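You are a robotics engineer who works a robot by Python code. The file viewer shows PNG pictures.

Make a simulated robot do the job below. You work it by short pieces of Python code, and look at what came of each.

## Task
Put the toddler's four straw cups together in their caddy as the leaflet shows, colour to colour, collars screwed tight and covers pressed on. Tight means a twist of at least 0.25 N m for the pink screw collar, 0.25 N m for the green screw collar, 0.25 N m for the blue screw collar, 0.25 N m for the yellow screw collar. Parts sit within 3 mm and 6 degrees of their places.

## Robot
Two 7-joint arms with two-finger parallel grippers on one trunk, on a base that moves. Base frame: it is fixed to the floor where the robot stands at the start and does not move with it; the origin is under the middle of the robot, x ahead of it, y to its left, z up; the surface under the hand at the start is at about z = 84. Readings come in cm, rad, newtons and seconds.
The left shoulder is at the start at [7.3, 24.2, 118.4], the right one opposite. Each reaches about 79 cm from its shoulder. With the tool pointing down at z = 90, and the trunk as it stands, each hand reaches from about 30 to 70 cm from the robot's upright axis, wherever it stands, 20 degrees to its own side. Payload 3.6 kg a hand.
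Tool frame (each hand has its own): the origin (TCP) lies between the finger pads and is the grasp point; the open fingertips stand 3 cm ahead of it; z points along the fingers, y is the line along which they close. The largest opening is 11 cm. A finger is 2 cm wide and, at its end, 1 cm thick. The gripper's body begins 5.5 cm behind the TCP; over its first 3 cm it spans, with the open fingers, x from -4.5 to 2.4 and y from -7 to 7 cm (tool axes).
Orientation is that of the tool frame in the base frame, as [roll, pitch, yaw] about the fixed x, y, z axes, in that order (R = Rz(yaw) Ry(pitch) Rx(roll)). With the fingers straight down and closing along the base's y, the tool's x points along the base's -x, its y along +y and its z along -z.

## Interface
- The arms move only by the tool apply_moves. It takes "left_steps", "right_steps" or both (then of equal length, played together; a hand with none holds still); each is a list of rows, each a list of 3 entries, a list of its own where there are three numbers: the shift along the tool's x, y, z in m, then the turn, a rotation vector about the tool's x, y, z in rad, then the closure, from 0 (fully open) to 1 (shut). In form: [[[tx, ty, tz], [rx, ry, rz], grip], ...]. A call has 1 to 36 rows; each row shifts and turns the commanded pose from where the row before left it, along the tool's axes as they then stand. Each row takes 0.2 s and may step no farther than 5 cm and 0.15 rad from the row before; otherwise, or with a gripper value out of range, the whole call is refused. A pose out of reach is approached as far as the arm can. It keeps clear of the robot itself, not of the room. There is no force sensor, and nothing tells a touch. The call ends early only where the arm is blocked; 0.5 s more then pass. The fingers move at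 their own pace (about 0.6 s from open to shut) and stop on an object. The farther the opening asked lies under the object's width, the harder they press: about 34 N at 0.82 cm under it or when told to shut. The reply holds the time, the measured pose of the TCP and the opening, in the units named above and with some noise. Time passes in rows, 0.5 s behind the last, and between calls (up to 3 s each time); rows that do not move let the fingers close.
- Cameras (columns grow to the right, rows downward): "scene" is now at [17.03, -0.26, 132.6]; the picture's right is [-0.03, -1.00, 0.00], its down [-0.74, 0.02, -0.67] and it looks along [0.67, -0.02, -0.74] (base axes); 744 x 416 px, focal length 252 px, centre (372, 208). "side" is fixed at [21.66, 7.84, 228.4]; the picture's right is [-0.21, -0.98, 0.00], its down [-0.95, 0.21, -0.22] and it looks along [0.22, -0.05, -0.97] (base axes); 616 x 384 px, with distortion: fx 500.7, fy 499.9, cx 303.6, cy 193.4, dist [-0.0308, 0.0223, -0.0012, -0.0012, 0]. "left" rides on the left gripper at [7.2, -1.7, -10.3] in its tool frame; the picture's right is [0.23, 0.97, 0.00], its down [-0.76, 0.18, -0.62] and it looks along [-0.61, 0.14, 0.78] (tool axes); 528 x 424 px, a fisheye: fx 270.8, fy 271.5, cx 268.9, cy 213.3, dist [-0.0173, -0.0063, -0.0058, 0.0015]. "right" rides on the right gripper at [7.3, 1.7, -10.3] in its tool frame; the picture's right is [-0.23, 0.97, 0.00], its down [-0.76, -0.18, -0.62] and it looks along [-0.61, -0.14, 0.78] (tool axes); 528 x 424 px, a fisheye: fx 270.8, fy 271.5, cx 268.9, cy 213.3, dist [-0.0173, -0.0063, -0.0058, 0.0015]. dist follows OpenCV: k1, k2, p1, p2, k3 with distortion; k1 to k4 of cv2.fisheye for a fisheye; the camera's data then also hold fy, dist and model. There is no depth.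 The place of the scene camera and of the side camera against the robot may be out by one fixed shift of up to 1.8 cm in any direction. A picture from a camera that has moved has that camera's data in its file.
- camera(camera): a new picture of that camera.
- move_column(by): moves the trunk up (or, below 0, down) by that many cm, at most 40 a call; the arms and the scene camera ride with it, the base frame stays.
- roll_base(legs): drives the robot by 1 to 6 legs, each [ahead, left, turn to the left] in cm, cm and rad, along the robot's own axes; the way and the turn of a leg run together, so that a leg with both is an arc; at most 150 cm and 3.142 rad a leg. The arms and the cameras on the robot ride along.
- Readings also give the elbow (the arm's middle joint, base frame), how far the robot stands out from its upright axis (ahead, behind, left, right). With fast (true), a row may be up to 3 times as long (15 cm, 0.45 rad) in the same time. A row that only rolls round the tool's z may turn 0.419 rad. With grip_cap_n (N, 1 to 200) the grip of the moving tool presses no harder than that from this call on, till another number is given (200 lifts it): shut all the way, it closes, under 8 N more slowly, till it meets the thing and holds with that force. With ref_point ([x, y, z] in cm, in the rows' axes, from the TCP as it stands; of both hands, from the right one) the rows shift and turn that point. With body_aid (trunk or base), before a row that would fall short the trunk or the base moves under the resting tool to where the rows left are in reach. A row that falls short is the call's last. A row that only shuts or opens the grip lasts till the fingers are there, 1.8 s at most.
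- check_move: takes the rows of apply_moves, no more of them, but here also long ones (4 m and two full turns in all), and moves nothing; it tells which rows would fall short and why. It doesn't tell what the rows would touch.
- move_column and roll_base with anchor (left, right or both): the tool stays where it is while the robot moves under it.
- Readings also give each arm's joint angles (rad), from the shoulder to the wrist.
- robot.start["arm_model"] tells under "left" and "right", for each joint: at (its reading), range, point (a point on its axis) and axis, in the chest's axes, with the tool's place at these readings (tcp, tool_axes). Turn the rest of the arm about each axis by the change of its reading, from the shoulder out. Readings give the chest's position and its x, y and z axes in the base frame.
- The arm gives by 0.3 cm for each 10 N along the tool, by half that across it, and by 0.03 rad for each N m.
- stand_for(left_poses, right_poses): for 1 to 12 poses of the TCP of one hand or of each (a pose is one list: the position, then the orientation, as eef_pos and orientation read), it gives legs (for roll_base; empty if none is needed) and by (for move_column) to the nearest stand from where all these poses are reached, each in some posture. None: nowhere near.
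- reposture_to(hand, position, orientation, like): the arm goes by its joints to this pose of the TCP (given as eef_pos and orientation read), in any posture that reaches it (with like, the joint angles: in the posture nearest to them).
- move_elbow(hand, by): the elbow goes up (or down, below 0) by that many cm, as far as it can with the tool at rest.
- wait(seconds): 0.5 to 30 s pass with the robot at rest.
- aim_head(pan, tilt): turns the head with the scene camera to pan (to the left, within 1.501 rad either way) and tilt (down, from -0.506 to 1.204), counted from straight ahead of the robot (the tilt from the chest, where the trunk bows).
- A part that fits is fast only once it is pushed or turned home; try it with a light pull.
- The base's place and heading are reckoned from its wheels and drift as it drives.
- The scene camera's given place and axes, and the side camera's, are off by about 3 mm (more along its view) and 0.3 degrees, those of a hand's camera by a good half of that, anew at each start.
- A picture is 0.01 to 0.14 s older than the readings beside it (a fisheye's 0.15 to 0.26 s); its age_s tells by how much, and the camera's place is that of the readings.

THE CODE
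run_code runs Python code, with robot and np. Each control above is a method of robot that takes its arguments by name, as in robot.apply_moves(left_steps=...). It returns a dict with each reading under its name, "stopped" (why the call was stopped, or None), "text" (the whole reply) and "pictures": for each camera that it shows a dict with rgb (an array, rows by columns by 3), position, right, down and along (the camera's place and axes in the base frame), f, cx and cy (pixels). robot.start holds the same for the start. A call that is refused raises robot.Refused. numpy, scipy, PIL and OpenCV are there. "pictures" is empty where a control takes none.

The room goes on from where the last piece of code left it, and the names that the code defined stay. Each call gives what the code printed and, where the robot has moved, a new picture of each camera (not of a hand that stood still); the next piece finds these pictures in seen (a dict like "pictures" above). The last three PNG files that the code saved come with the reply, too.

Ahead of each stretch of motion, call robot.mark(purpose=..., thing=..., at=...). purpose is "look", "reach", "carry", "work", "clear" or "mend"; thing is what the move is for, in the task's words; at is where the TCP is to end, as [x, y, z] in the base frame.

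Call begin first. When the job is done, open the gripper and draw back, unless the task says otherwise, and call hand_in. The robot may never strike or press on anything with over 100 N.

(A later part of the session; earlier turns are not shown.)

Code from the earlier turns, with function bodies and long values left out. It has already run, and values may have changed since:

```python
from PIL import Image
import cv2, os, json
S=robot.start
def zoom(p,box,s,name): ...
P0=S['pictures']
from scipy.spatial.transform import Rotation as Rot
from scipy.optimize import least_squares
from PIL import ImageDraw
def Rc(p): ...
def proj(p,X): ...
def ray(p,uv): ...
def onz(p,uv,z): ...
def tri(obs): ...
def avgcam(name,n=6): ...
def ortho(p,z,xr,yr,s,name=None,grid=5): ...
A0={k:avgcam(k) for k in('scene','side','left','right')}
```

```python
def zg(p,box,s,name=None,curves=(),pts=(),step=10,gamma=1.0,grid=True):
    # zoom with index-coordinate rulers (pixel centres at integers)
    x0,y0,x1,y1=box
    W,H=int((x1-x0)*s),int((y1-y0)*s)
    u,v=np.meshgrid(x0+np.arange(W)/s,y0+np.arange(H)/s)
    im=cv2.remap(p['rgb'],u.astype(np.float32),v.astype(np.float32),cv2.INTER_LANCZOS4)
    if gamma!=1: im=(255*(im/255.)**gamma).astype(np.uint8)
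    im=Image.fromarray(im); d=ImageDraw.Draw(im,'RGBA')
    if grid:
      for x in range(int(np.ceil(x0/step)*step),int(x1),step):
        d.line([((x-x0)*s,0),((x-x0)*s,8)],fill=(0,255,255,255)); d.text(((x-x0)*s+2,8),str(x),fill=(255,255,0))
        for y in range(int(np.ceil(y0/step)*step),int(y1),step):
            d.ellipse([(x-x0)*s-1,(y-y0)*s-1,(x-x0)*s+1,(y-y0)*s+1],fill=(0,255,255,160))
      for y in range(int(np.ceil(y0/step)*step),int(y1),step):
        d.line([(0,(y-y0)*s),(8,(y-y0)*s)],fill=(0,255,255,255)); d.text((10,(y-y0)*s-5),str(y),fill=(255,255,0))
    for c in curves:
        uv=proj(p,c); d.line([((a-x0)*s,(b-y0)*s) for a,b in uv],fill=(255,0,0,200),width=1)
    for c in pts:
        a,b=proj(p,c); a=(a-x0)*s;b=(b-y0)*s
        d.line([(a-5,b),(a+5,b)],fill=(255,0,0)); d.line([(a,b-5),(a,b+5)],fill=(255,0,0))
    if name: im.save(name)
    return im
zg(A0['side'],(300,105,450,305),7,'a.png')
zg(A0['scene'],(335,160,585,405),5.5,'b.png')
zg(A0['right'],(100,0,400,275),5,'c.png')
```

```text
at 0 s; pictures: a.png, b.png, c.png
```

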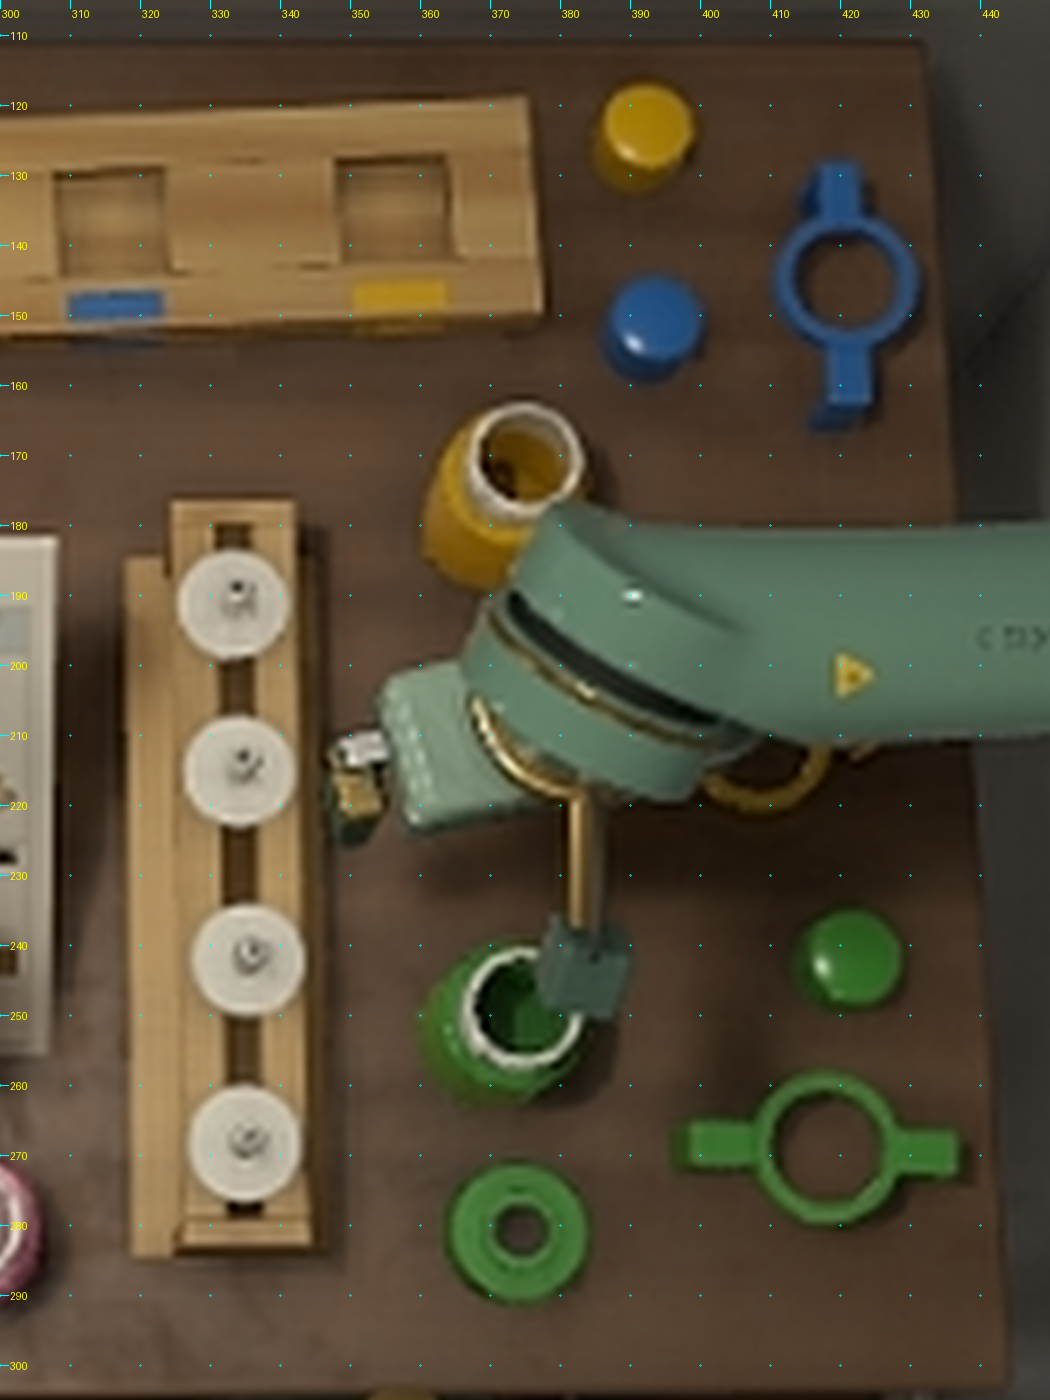

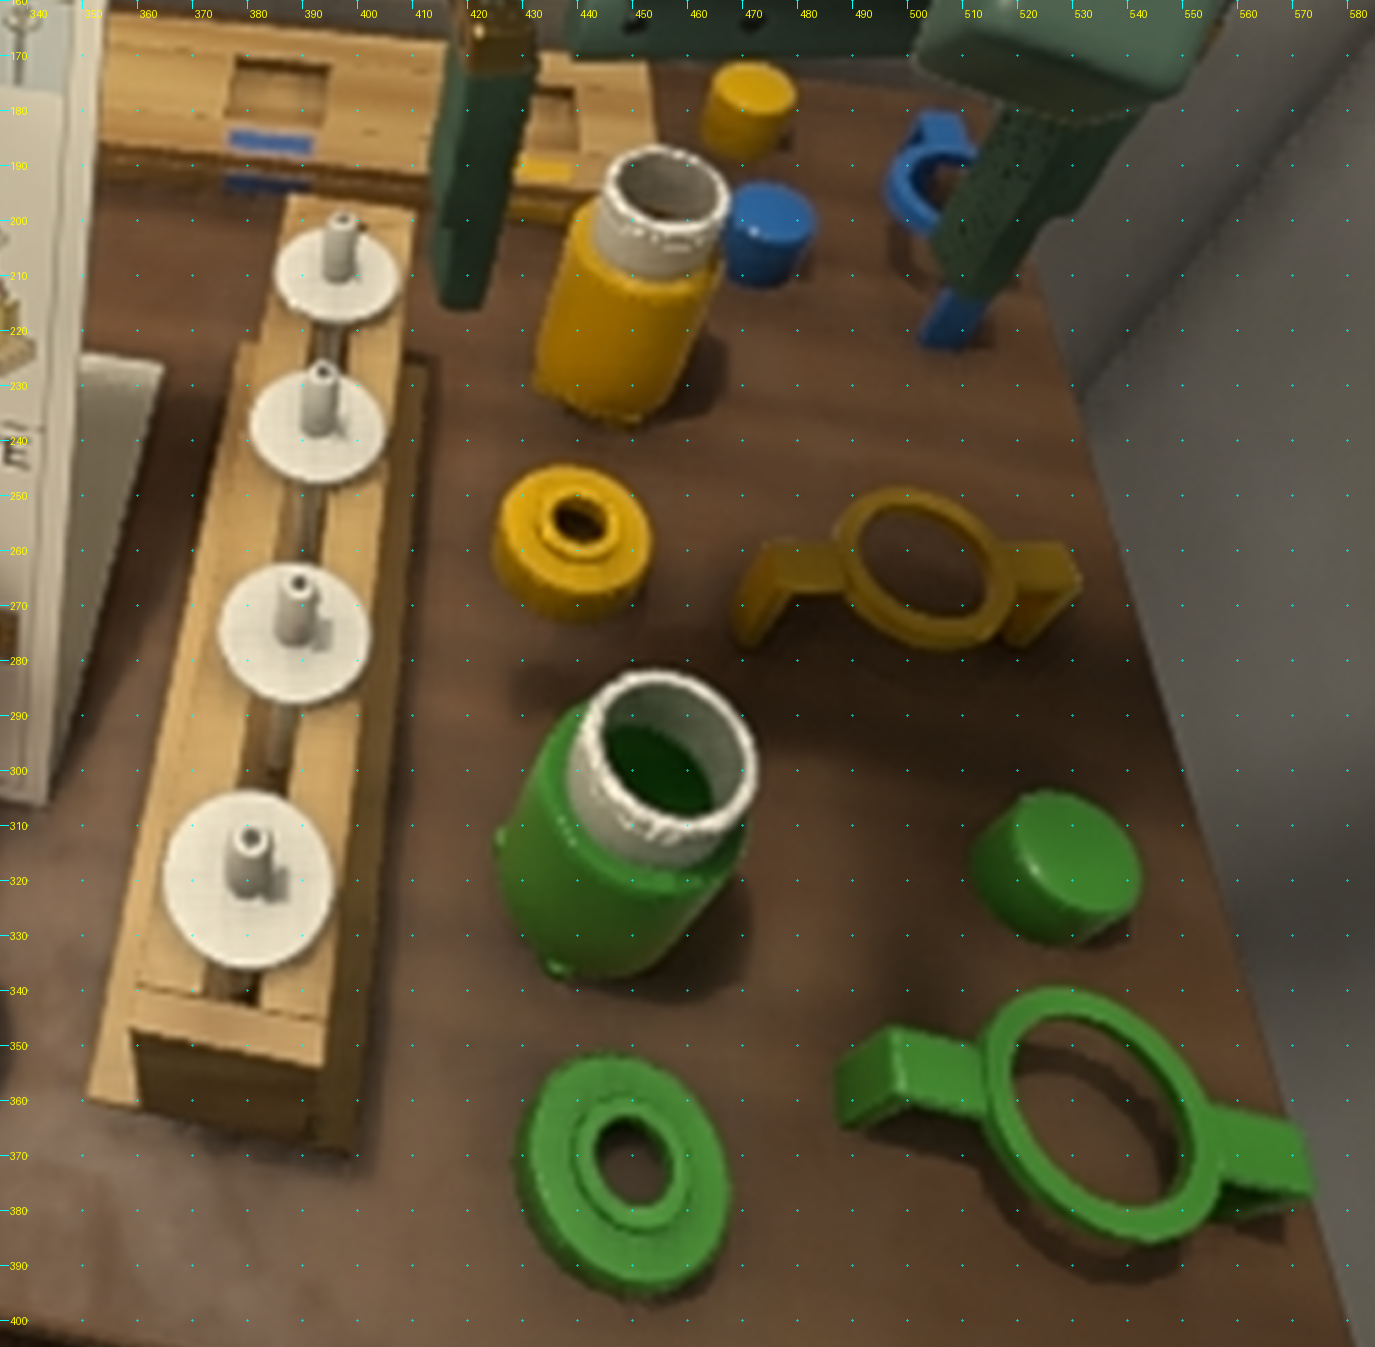

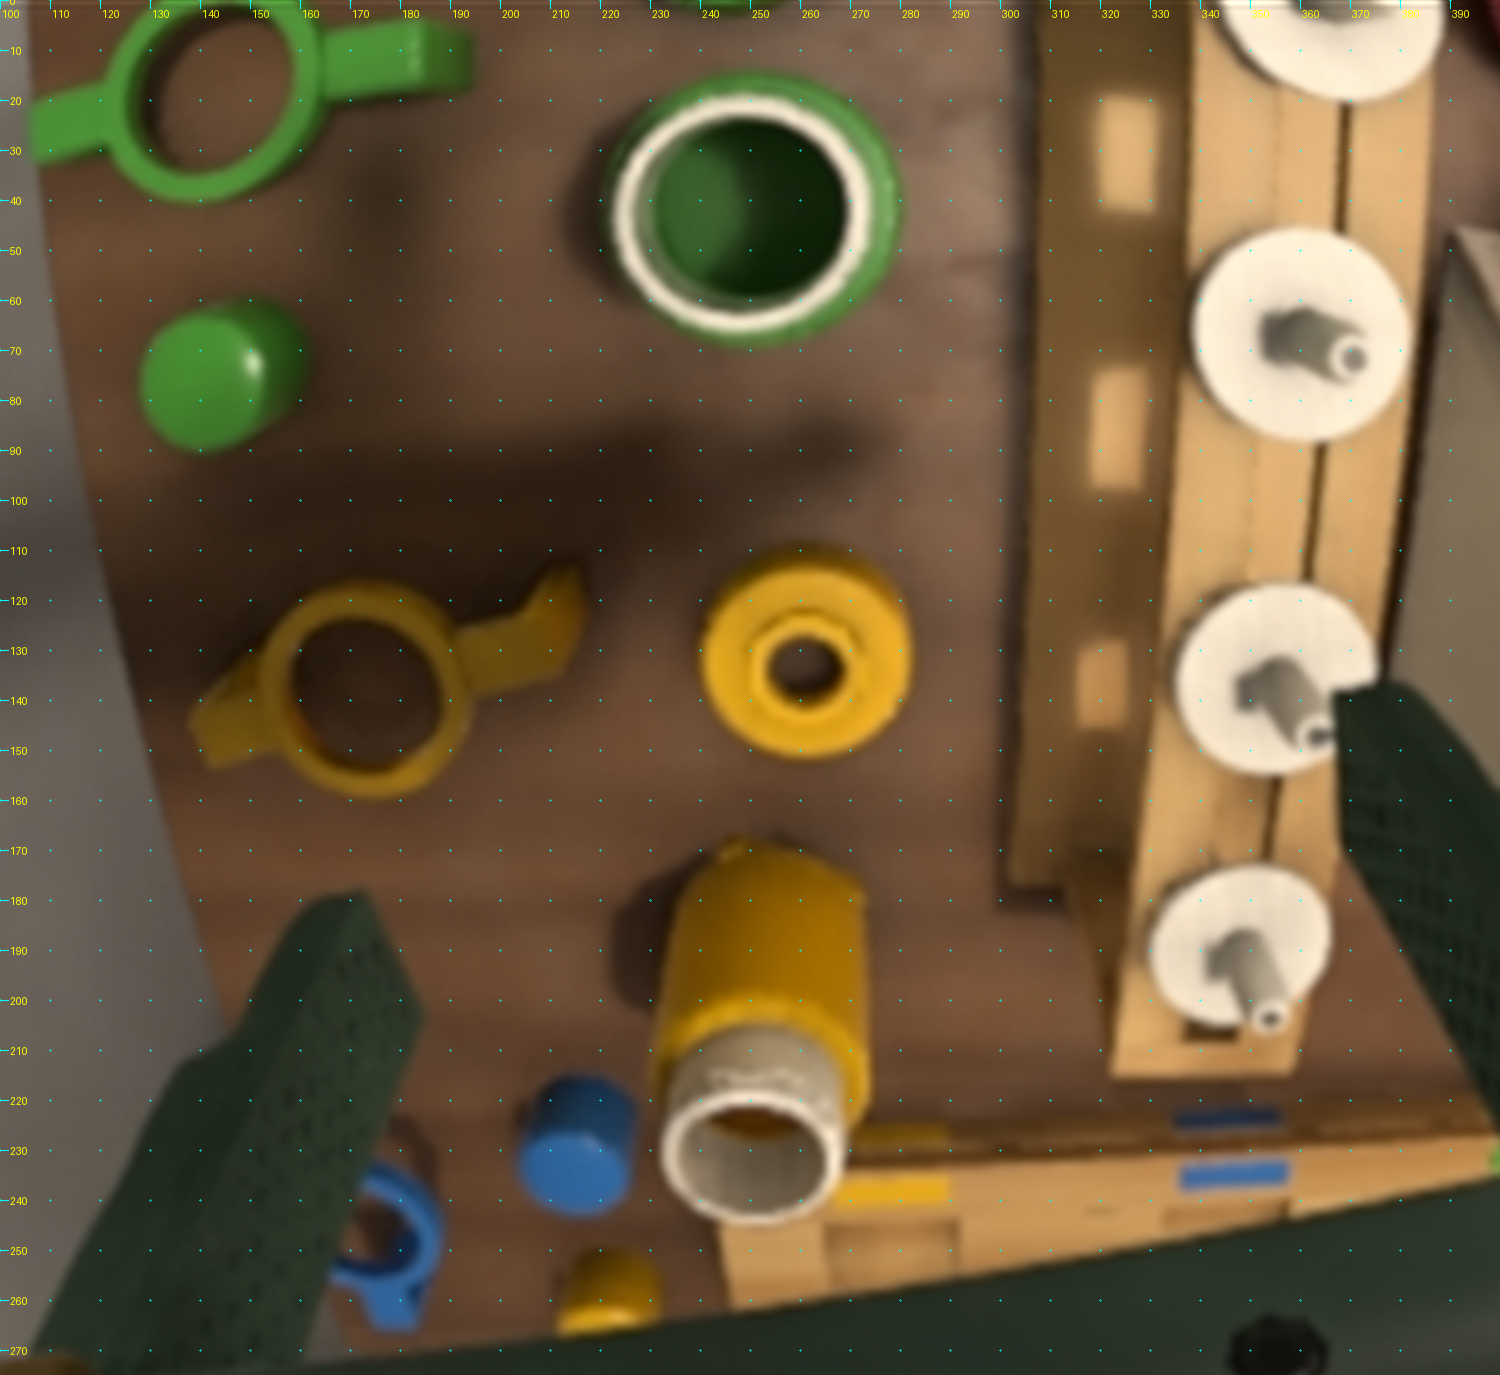

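```python
zg(A0['side'],(125,115,325,305),7,'a.png')
zg(A0['scene'],(110,120,370,380),5.5,'b.png')
zg(A0['left'],(0,0,470,260),3.3,'c.png')
```

```text
at 0 s; pictures: a.png, b.png, c.png
```

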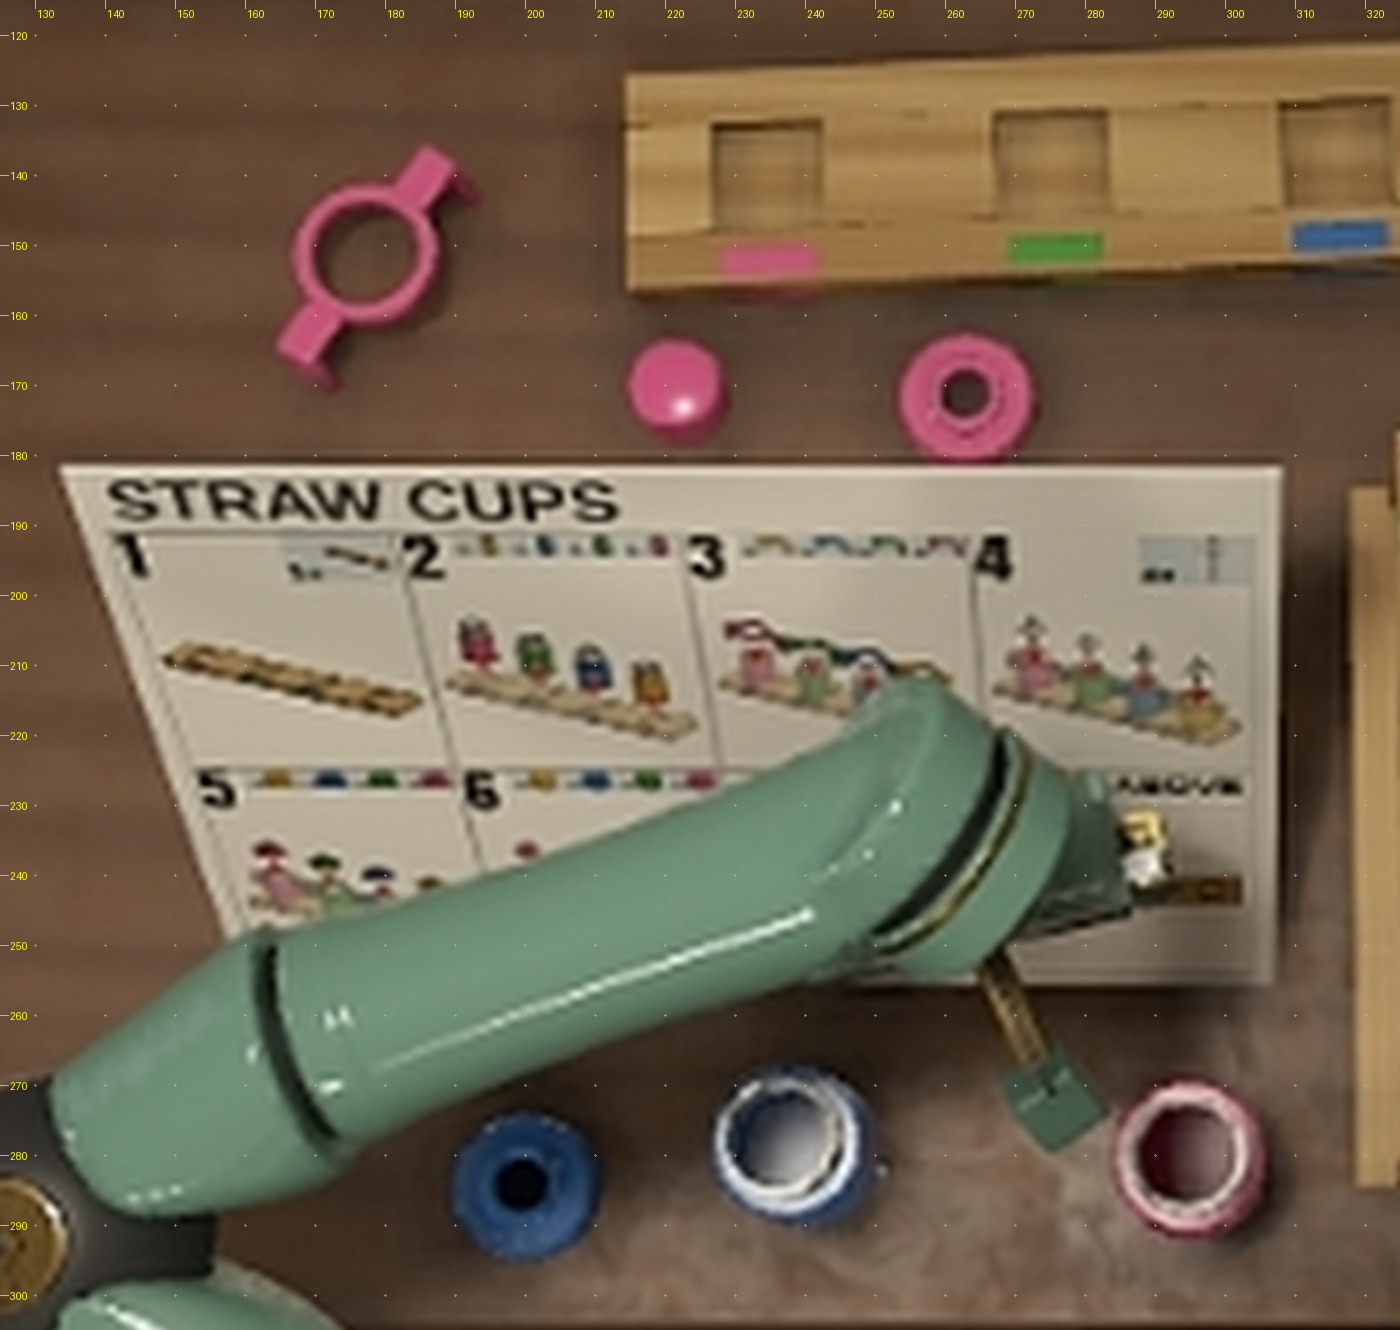

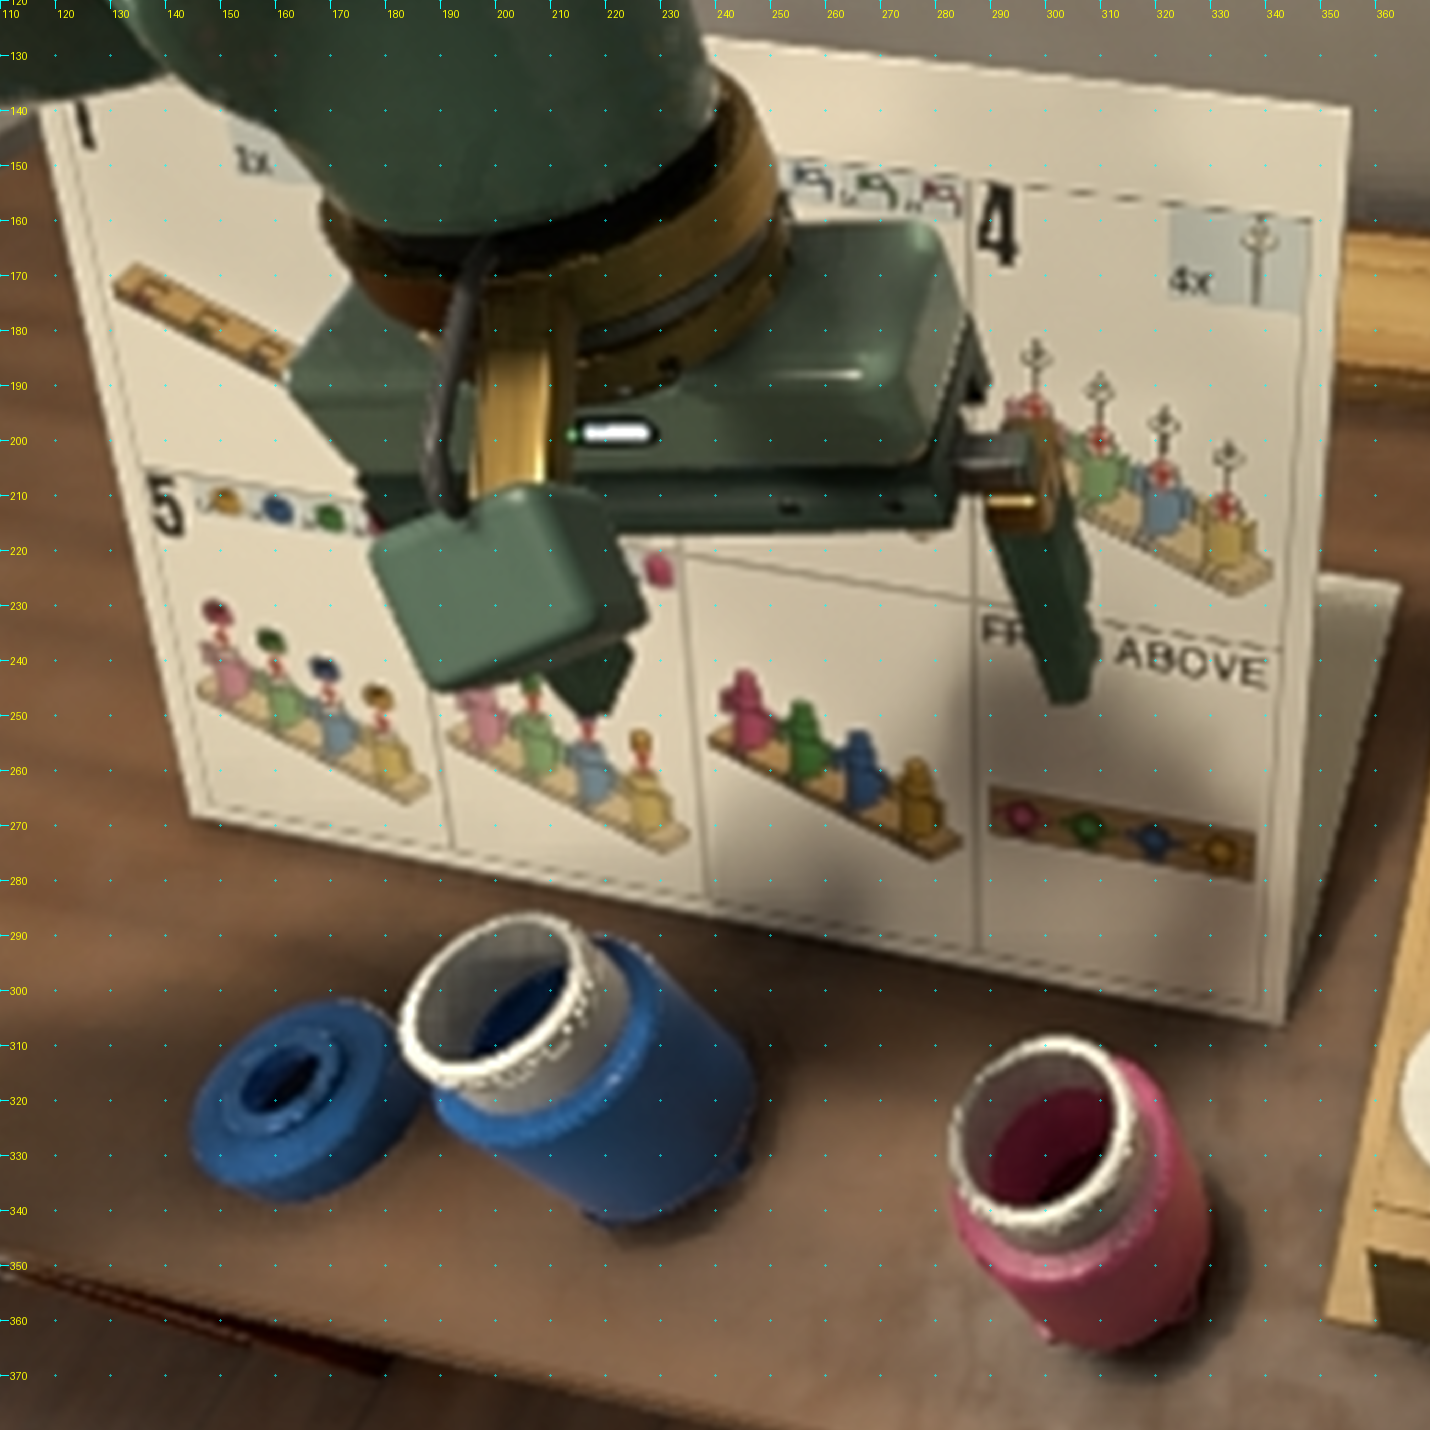

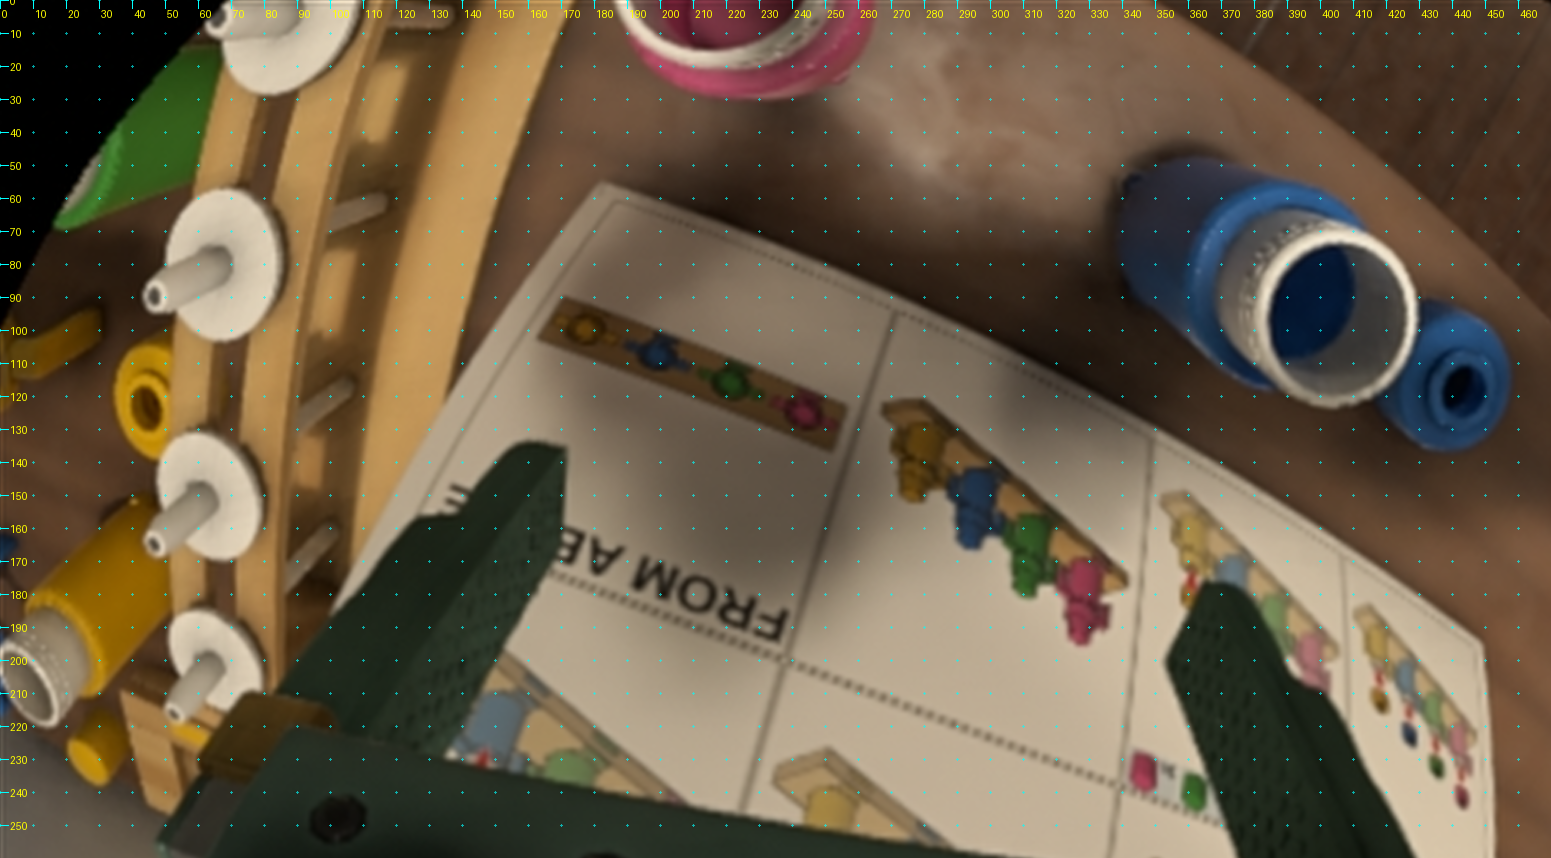

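```python
cvt={'sR':('side',300,105,7),'cR':('scene',335,160,5.5),'r':('right',100,0,5),'sL':('side',125,115,7),'cL':('scene',110,120,5.5),'l':('left',0,0,3.3)}
PT={
's1':dict(sR=(249,1138),cR=(251,837)),
's2':dict(sR=(251,952),cR=(299,583),r=(1353,358),l=(154,296)),
's3':dict(sR=(245,757),cR=(323,371),r=(1318,737),l=(154,545)),
's4':dict(sR=(237,587),cR=(342,218),r=(1270,1019),l=(174,713)),
'd1':dict(sR=(245,1143),cR=(249,879)),
'd2':dict(sR=(248,960),cR=(295,632),r=(1301,334),l=(225,264)),
'd3':dict(sR=(240,771),cR=(318,426),r=(1276,679),l=(210,496)),
'd4':dict(sR=(233,603),cR=(338,274),r=(1240,945)),
'rimY':dict(sR=(525,460),cR=(667,190),r=(754,1156)),
'rimG':dict(sR=(524,1007),cR=(668,753),r=(742,213)),
'rimB':dict(sL=(788,1140),cL=(495,997),l=(1336,315)),
'rimP':dict(sL=(1190,1154),cL=(1040,1131)),
'tagB':dict(sR=(115,305),cR=(270,142),r=(1234,1175)),
'lfBR':dict(sL=(1273,983),cL=(1284,1025),l=(603,183),r=(1455,228)),
'lfTR':dict(sL=(1282,467),cL=(1351,108)),
'lfBL':dict(cL=(191,815),l=(1482,642)),
'covB':dict(sR=(657,319),cR=(770,211),r=(575,1173)),
'covG':dict(sR=(855,957),cR=(1080,854),r=(202,382)),
'covY':dict(sR=(648,127),cR=(753,88)),
'colY':dict(cR=(581,521),r=(806,670)),
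'colG':dict(sR=(521,1231),cR=(634,1161)),
'colB':dict(sL=(521,1183),cL=(281,1080),l=(1463,388)),
'rkFR':dict(sR=(295,500),cR=(413,210),r=(1111,1076)),
'rkFL':dict(sR=(171,503),cR=(288,195),r=(1293,1073)),
'rkNL':dict(sR=(181,1243),cR=(128,1028)),
'rkNR':dict(sR=(311,1245),cR=(324,1065)),
'rkB':dict(sR=(132,1256),cR=(88,1095)),
'cadFR':dict(sR=(528,96),cR=(648,60)),
'hG':dict(sR=(826,1148),cR=(1101,1112)),
'hY':dict(cR=(925,566),r=(366,690)),
}
OBS={k:[(cvt[c][0],np.array([cvt[c][1]+x/cvt[c][3],cvt[c][2]+y/cvt[c][3]])) for c,(x,y) in v.items()] for k,v in PT.items()}
def adj(p,d):
    # d: shift (cm) and rotation (rad), both in the camera's own axes
    q=dict(p); R=Rc(p); q['position']=p['position']+np.asarray(d[:3])@R
    R2=Rot.from_rotvec(d[3:6]).as_matrix()@R
    q['right'],q['down'],q['along']=R2; return q
names=list(OBS); cams=['scene','side','left','right']
X0=np.array([tri([(A0[c],uv) for c,uv in OBS[k]])[0] for k in names])
def cams_of(v):
    C={c:adj(A0[c],v[6*i:6*i+6]) for i,c in enumerate(cams)}
    C['scene']['position']=C['scene']['position']+v[24:27]; C['side']['position']=C['side']['position']+v[27:30]
    return C
def res(v):
    C=cams_of(v); X=v[30:].reshape(-1,3); r=[]
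    for k,x in zip(names,X):
        for c,uv in OBS[k]: r+=list((proj(C[c],x)-uv)/0.4)
    for i,c in enumerate(cams):
        sp,sr=(0.3,0.0052) if i<2 else (0.17,0.003)
        r+=list(v[6*i:6*i+3]/sp*1.3)+list(v[6*i+3:6*i+6]/sr*1.3)
    r+=list(v[24:30]/0.8)
    return np.array(r)
so=least_squares(res,np.r_[np.zeros(30),X0.ravel()],loss='soft_l1')
v=so.x; C0=cams_of(v); print(v[:24].reshape(4,6),v[24:30],so.cost)
W=dict(zip(names,v[30:].reshape(-1,3)))
for k in names: print(k,W[k],[np.round(proj(C0[c],W[k])-uv,1).tolist() for c,uv in OBS[k]])
```

```text
[[ 0.017  0.006  0.069  0.007 -0.003 -0.001]
 [-0.024  0.022  0.029  0.    -0.001 -0.001]
 [ 0.051 -0.026  0.036  0.003 -0.001 -0.002]
 [-0.052  0.057 -0.052 -0.    -0.001  0.003]] [ 0.595 -0.229 -1.062 -0.116  0.351 -0.459] 14.494521774022704
s1 [29.525 -2.081 97.663] [[0.1, -0.0], [-0.1, 0.0]]
s2 [36.288 -3.793 97.651] [[0.4, -0.3], [0.1, -0.2], [0.1, -0.1], [0.1, -0.1]]
s3 [43.471 -5.087 97.659] [[-0.1, 0.2], [0.1, -0.0], [0.0, 0.2], [0.0, -0.1]]
s4 [49.975 -6.362 97.6  ] [[0.2, 0.2], [0.3, 0.1], [0.1, -0.0], [0.1, 0.2]]
d1 [29.563 -2.12  94.556] [[0.0, -0.0], [-0.0, 0.0]]
d2 [36.334 -3.783 94.618] [[0.0, -0.1], [-0.2, 0.1], [-0.1, 0.1], [-0.1, -0.0]]
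d3 [43.518 -5.092 94.684] [[-0.1, 0.0], [-0.1, -0.0], [-0.1, 0.1], [-0.0, -0.1]]
d4 [50.035 -6.362 94.675] [[0.1, 0.2], [-0.2, 0.0], [-0.1, 0.1]]
rimY [ 53.094 -18.75   95.477] [[-0.0, 0.0], [-0.1, -0.1], [-0.1, -0.0]]
rimG [ 32.221 -13.466  95.253] [[-0.3, 0.2], [0.0, -0.0], [-0.1, 0.0]]
rimB [32.601 23.613 95.695] [[-0.9, -0.4], [0.0, -0.2], [0.0, -0.3]]
rimP [28.769  8.865 95.777] [[-0.0, 0.0], [0.0, -0.0]]
tagB [65.516 -5.32  86.583] [[0.1, -0.1], [0.1, 0.2], [0.2, 0.0]]
lfBR [35.423  4.171 84.448] [[-0.0, 0.1], [-0.1, 0.1], [-0.1, 0.2], [-0.1, -0.1]]
lfTR [ 50.281   0.823 110.42 ] [[-0.1, 0.0], [0.1, -0.0]]
lfBL [44.278 44.978 84.932] [[0.1, 0.2], [0.1, 0.1]]
covB [ 59.95  -27.437  86.944] [[-0.0, -0.0], [0.3, 0.2], [0.2, 0.1]]
covG [ 31.992 -28.58   86.817] [[0.1, 0.2], [-0.1, -0.1], [-0.0, 0.0]]
covY [ 68.39  -29.191  86.865] [[-0.2, -0.0], [0.2, 0.0]]
colY [ 44.467 -15.517  86.773] [[-0.0, -0.0], [-0.0, -0.0]]
colG [ 24.309 -12.649  86.729] [[-0.1, -0.1], [0.1, 0.0]]
colB [33.695 34.993 86.98 ] [[0.3, 0.1], [-0.0, 0.4], [-0.1, 0.5]]
rkFR [53.831 -9.724 93.941] [[-0.2, -0.1], [0.3, -0.0], [0.1, -0.1]]
rkFL [54.729 -4.991 94.029] [[0.1, -0.1], [-0.0, -0.2], [0.0, -0.2]]
rkNL [26.477  1.009 93.482] [[0.1, -0.0], [-0.0, 0.0]]
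rkNR [25.319 -3.676 94.447] [[-0.0, 0.0], [0.0, -0.0]]
rkB [26.744  2.539 84.81 ] [[0.2, -0.2], [-0.1, 0.1]]
cadFR [ 70.869 -24.616  86.7  ] [[0.0, 0.0], [-0.0, -0.0]]
hG [ 24.771 -25.029  88.482] [[0.1, 0.1], [-0.0, -0.1]]
hY [ 41.344 -26.625  88.352] [[-0.2, -0.0], [-0.1, -0.0]]
at 0 s; pictures: none, as the robot has not moved
```

```python
pk=[onz(C0['side'],np.array(uv),86.6) for uv in [(234.5,140.3),(275.2,138.5),(316,136.5),(356.2,134.7)]]
print(pk)
for nm,uv,z in [('colP',(262.8,171.2),86.8),('covP',(221.3,170),86.9),('hP',(177.3,151.3),88.4),('hB',(421,145),88.4),('lfTL',(133.3,181.5),110.4)]:
    W[nm]=onz(C0['side'],np.array(uv),z); print(nm,W[nm])
print('table',[onz(C0['side'],np.array(uv),84.2) for uv in [(5,304),(443,303.5),(432,111),(30,113),(250,304)]])
dn=[np.pi,0,np.pi]
for h in('left','right'):
    for p in pk:
        r=robot.stand_for(**{h+'_poses':[[p[0],p[1],97]+dn,[p[0],p[1],104]+dn]})
        print(h,p,r['text'])
    r=robot.stand_for(**{h+'_poses':[[p[0],p[1],97]+dn for p in pk]}); print(h,'all',r['text'])
zg(A0['side'],(200,270,530,384),4.5,'a.png',gamma=0.55,grid=False)
zg(A0['scene'],(0,290,400,416),3.7,'b.png',gamma=0.5,grid=False)
zg(A0['side'],(0,0,616,384),2.4,'c.png',gamma=0.6,grid=False)
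```

```text
[array([73.133, 17.914, 86.6  ]), array([71.126,  6.001, 86.6  ]), array([69.175, -5.975, 86.6  ]), array([ 67.199, -17.797,  86.6  ])]
colP [61.964 11.551 86.8  ]
covP [64.858 23.323 86.9  ]
hP [72.695 34.719 88.4  ]
hB [ 59.514 -35.304  88.4  ]
lfTL [ 59.31   42.201 110.4  ]
table [array([39.942, 90.309, 84.2  ]), array([ 14.044, -30.437,  84.2  ]), array([ 70.529, -42.826,  84.2  ]), array([96.06 , 77.949, 84.2  ]), array([25.514, 22.656, 84.2  ])]
left [73.133 17.914 86.6  ] legs: [[7.5, 7.5, 0.0], [0.0, 0.0, -0.524]]
by: 0.0
left [71.126  6.001 86.6  ] legs: [[0.0, 0.0, -1.047]]
by: 0.0
left [69.175 -5.975 86.6  ] legs: [[0.0, 0.0, -1.047]]
by: 0.0
left [ 67.199 -17.797  86.6  ] legs: [[0.0, 0.0, -1.047]]
by: -10.0
left all legs: [[7.5, 7.5, 0.0], [0.0, 0.0, -1.047]]
by: 0.0
right [73.133 17.914 86.6  ] legs: [[15.0, 37.5, 0.0], [0.0, 0.0, 0.262]]
by: 0.0
right [71.126  6.001 86.6  ] legs: [[7.5, 7.5, 0.0], [0.0, 0.0, 0.524]]
by: 0.0
right [69.175 -5.975 86.6  ] legs: [[7.5, 15.0, 0.0], [0.0, 0.0, 0.262]]
by: 0.0
right [ 67.199 -17.797  86.6  ] legs: [[7.5, 7.5, 0.0], [0.0, 0.0, 0.262]]
by: 0.0
right all legs: [[7.5, 22.5, 0.0], [0.0, 0.0, 0.524]]
by: 0.0
at 0 s; pictures: scene, side, a.png, b.png, c.png
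```

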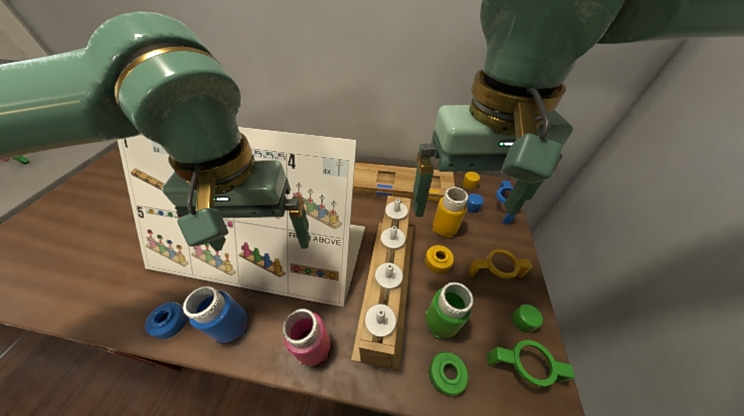

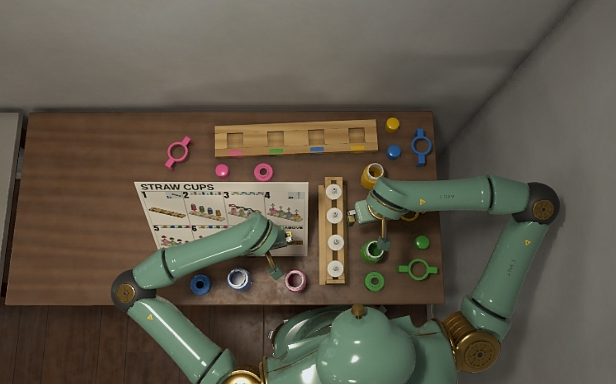

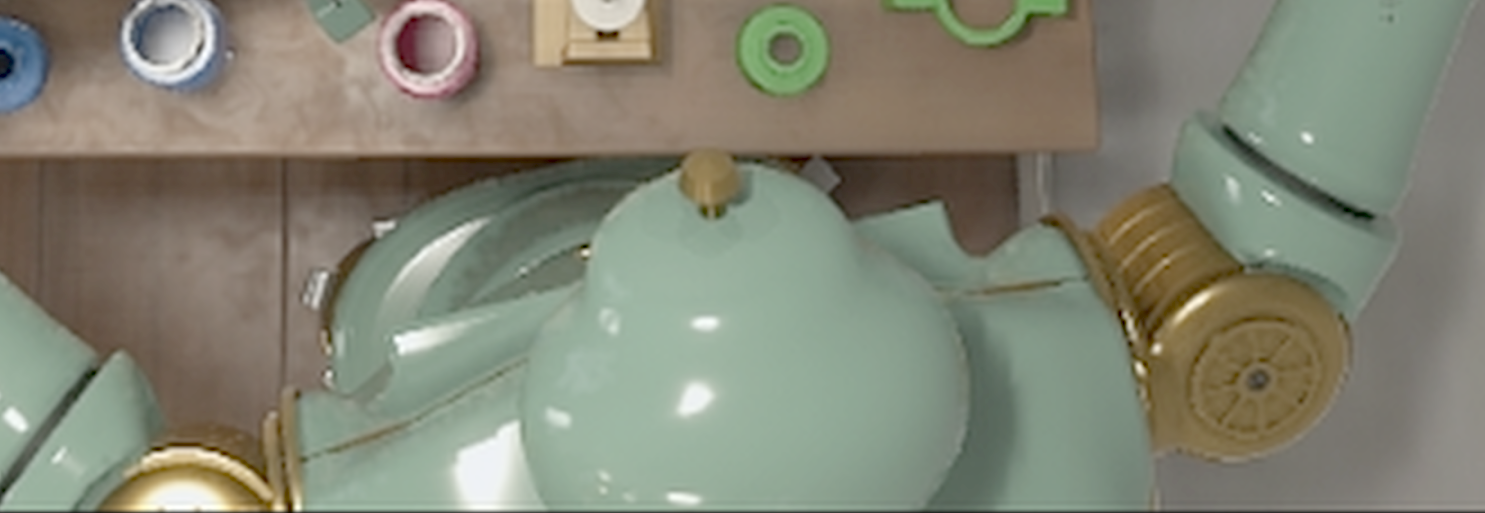

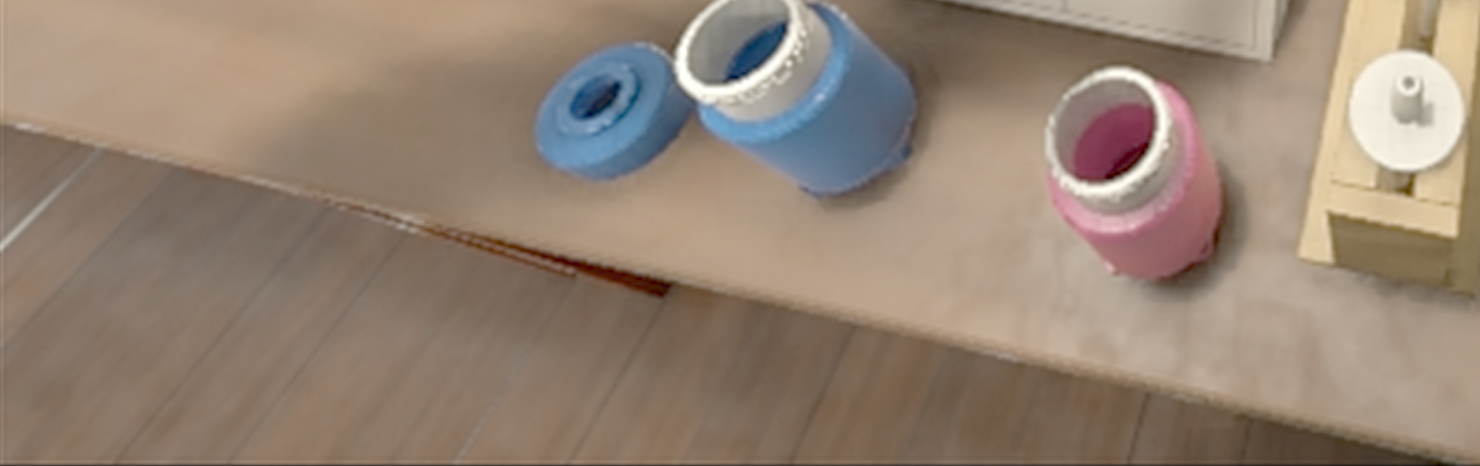

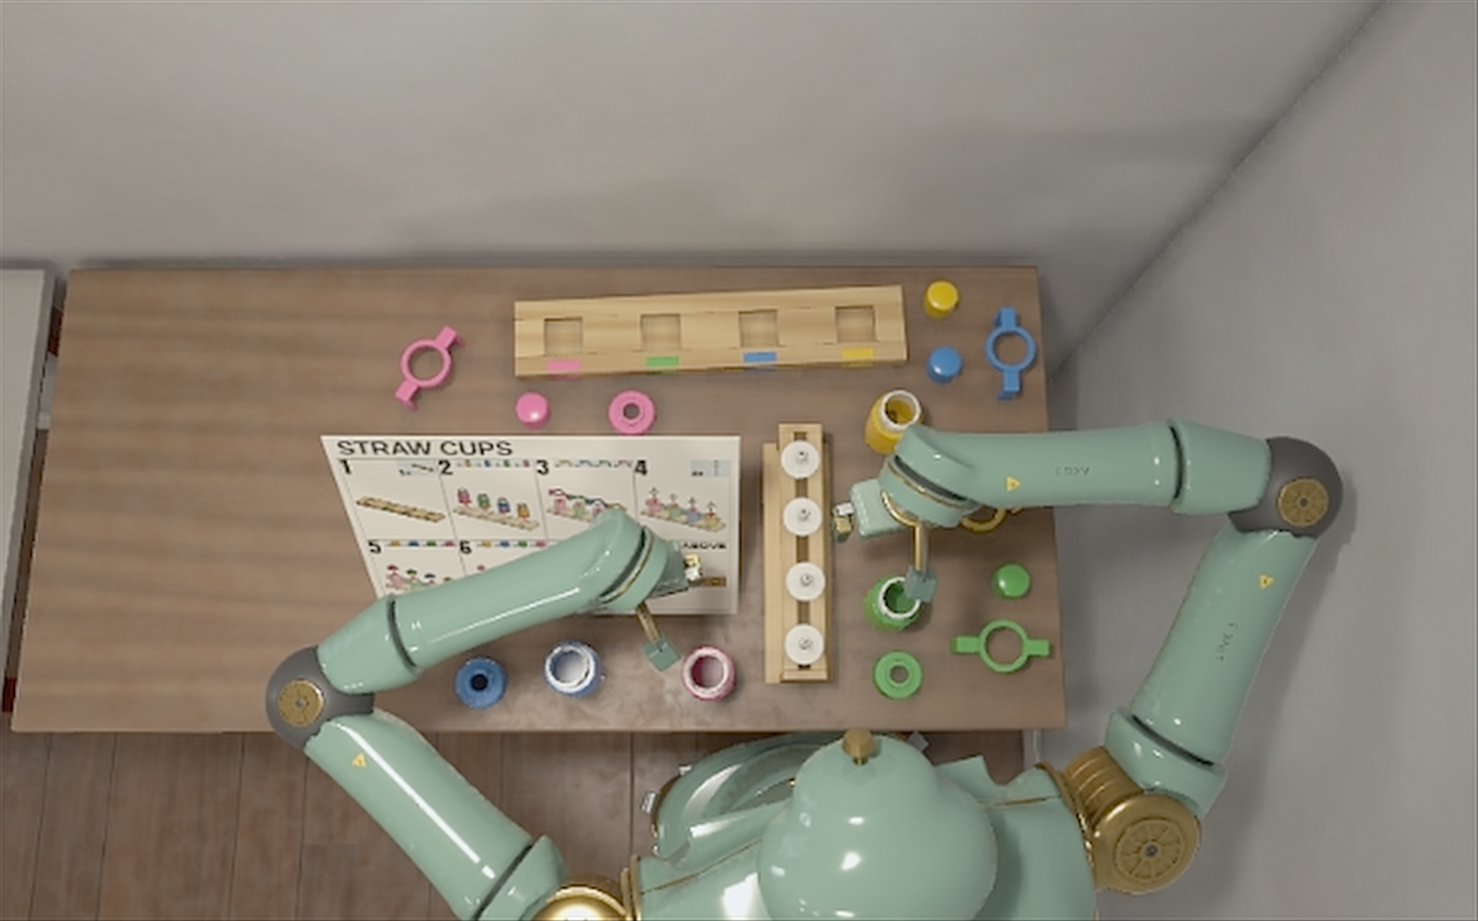

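```python
AM=S['arm_model']
RD=dict(S)
def Rm(o): return Rot.from_euler('xyz',o).as_matrix()
def rod(a,t):
    K=np.array([[0,-a[2],a[1]],[a[2],0,-a[0]],[-a[1],a[0],0]]); return np.eye(3)+np.sin(t)*K+(1-np.cos(t))*K@K
ARM={}
for h in AM:
    m=AM[h]; ax=np.array(m['axis'],float); ax/=np.linalg.norm(ax,axis=1,keepdims=True)
    u,s,vt=np.linalg.svd(np.array(m['tool_axes']).T)
    ARM[h]=dict(at=np.array(m['at']),rg=np.array(m['range']),pt=np.array(m['point'],float),ax=ax,tcp=np.array(m['tcp']),R=u@vt)
def chest(rd=None):
    rd=rd or RD; u,s,vt=np.linalg.svd(np.array(rd['chest axes']).T); return np.array(rd['chest position']),u@vt
def fk(h,q,ch=None):
    m=ARM[h]; t,R=ch if ch is not None else chest(); t=t.copy(); pts=[];axs=[]
    for i in range(7):
        pts.append(R@m['pt'][i]+t); axs.append(R@m['ax'][i])
        Ri=rod(m['ax'][i],q[i]-m['at'][i]); t=t+R@(m['pt'][i]-Ri@m['pt'][i]); R=R@Ri
    return R@m['tcp']+t,R@m['R'],np.array(pts),np.array(axs)
for h in ARM:
    p,R,pts,axs=fk(h,S[h+'_joint angles']); print(h,p,S[h+'_eef_pos'],Rot.from_matrix(R).as_euler('xyz')); print(pts)
    m=ARM[h]; print(np.linalg.norm(m['pt'][3]-m['pt'][1]),np.linalg.norm(m['pt'][5]-m['pt'][3]),np.linalg.norm(m['tcp']-m['pt'][5]))
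    print(fk(h,np.zeros(7),(np.zeros(3),np.eye(3))))
def row_to(h,p,R=None,g=0):
    R0=Rm(RD[h+'_orientation']); R=R0 if R is None else R
    return [(R0.T@(np.array(p)-RD[h+'_eef_pos'])/100).tolist(),Rot.from_matrix(R0.T@R).as_rotvec().tolist(),g]
for x in(62,66,68,70,73,76,80,85):
    for z in (97,):
        print(x,z,robot.check_move(right_steps=[row_to('right',[x,-24,z])])['text'])
print([onz(C0['side'],np.array(uv),0) for uv in [(426,308),(427,330)]], onz(C0['scene'],np.array([180,369.]),0))
```

```text
left [ 38.394  14.389 104.082] [38.56, 14.62, 104.01] [-3.141 -0.     3.141]
[[  7.252  17.26  118.394]
 [  7.252  24.06  118.394]
 [ 14.262  30.258 118.671]
 [ 32.508  42.562 119.768]
 [ 36.355  33.777 121.043]
 [ 38.398  14.414 123.081]
 [ 38.394  14.399 117.581]]
31.338173207766914 28.948687362296756 18.998955234433286
(array([  1.949,  24.18 , -78.982]), array([[-1., -0.,  0.],
       [-0.,  1.,  0.],
       [-0.,  0., -1.]]), array([[  1.93 ,  17.37 ,   0.02 ],
       [  1.93 ,  24.17 ,   0.02 ],
       [  1.93 ,  24.166,  -9.341],
       [  4.851,  24.172, -31.181],
       [  1.935,  24.168, -40.407],
       [  1.94 ,  24.167, -59.984],
       [  1.939,  24.176, -65.483]]), array([[ 0.   , -1.   ,  0.   ],
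       [ 1.   ,  0.   ,  0.001],
       [-0.001,  0.   ,  1.   ],
       [ 0.   , -1.   ,  0.   ],
       [-0.   , -0.   ,  1.   ],
       [-0.   , -0.866,  0.5  ],
       [-0.   , -0.   ,  1.   ]]))
right [ 38.946 -13.222 109.847] [39.03, -13.1, 109.71] [-3.141  0.001 -3.14 ]
[[  7.252 -17.48  118.394]
 [  7.252 -24.28  118.394]
 [ 13.848 -29.987 121.788]
 [ 31.032 -41.039 130.052]
 [ 35.377 -32.416 130.408]
 [ 38.934 -13.214 128.845]
 [ 38.937 -13.217 123.345]]
31.340686016741877 28.950174438161856 18.997476148162416
(array([  1.979, -24.173, -78.985]), array([[-1.,  0.,  0.],
       [ 0.,  1.,  0.],
       [-0.,  0., -1.]]), array([[  1.93 , -17.37 ,   0.02 ],
       [  1.93 , -24.17 ,   0.02 ],
       [  1.934, -24.168,  -9.339],
       [  4.859, -24.169, -31.183],
       [  1.949, -24.17 , -40.397],
       [  1.969, -24.172, -59.988],
       [  1.972, -24.172, -65.488]]), array([[ 0.   , -1.   ,  0.   ],
       [-1.   ,  0.   , -0.001],
       [ 0.001, -0.   , -1.   ],
       [-0.   , -1.   , -0.   ],
       [ 0.001,  0.   , -1.   ],
       [ 0.   , -0.866, -0.5  ],
       [ 0.   ,  0.   , -1.   ]]))
62 97 right hand would fall short: row 1 (row 1: joint 7 at its end (1 is at the shoulder); short by 1.5 cm and 0.0 rad; another posture of the arm reaches the last pose; with body_aid the robot looks for a place from which the rows are in reach)
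66 97 right hand would fall short: row 1 (row 1: joint 7 at its end (1 is at the shoulder); short by 6.0 cm and 0.0 rad; another posture of the arm reaches the last pose; with body_aid the robot looks for a place from which the rows are in reach)
68 97 right hand would fall short: row 1 (row 1: joint 7 at its end (1 is at the shoulder); short by 8.1 cm and 0.0 rad; the last pose is in reach with the trunk moved by -5.0 cm; with body_aid the robot looks for a place from which the rows are in reach)
70 97 right hand would fall short: row 1 (row 1: joint 7 at its end (1 is at the shoulder); short by 10.2 cm and 0.0 rad; the last pose is in reach with the trunk moved by -10.0 cm; with body_aid the robot looks for a place from which the rows are in reach)
73 97 right hand would fall short: row 1 (row 1: joint 7 at its end (1 is at the shoulder); short by 13.3 cm and 0.0 rad; the last pose is in reach with the trunk moved by -20.0 cm; with body_aid the robot looks for a place from which the rows are in reach)
76 97 right hand would fall short: row 1 (row 1: joint 7 at its end (1 is at the shoulder); short by 16.3 cm and 0.0 rad; no clear posture reaches the last pose from here; it does with the base 10.0 cm ahead and 0.0 to the left and the trunk moved by -15.0; with body_aid the robot looks for a place from which the rows are in reach)
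80 97 right hand would fall short: row 1 (row 1: joint 7 at its end (1 is at the shoulder); short by 20.4 cm and 0.0 rad; no clear posture reaches the last pose from here; it does with the base 20.0 cm ahead and 0.0 to the left; with body_aid the robot looks for a place from which the rows are in reach)
85 97 right hand would fall short: row 1 (row 1: joint 7 at its end (1 is at the shoulder); short by 25.6 cm and 0.0 rad; no clear posture reaches the last pose from here; it does with the base 20.0 cm ahead and 0.0 to the left and the trunk moved by -15.0; with body_aid the robot looks for a place from which the rows are in reach)
[array([  9.4  , -45.125,   0.   ]), array([  0.1  , -43.074,   0.   ])] [41.84  84.084  0.   ]
at 0 s; pictures: scene, side
```

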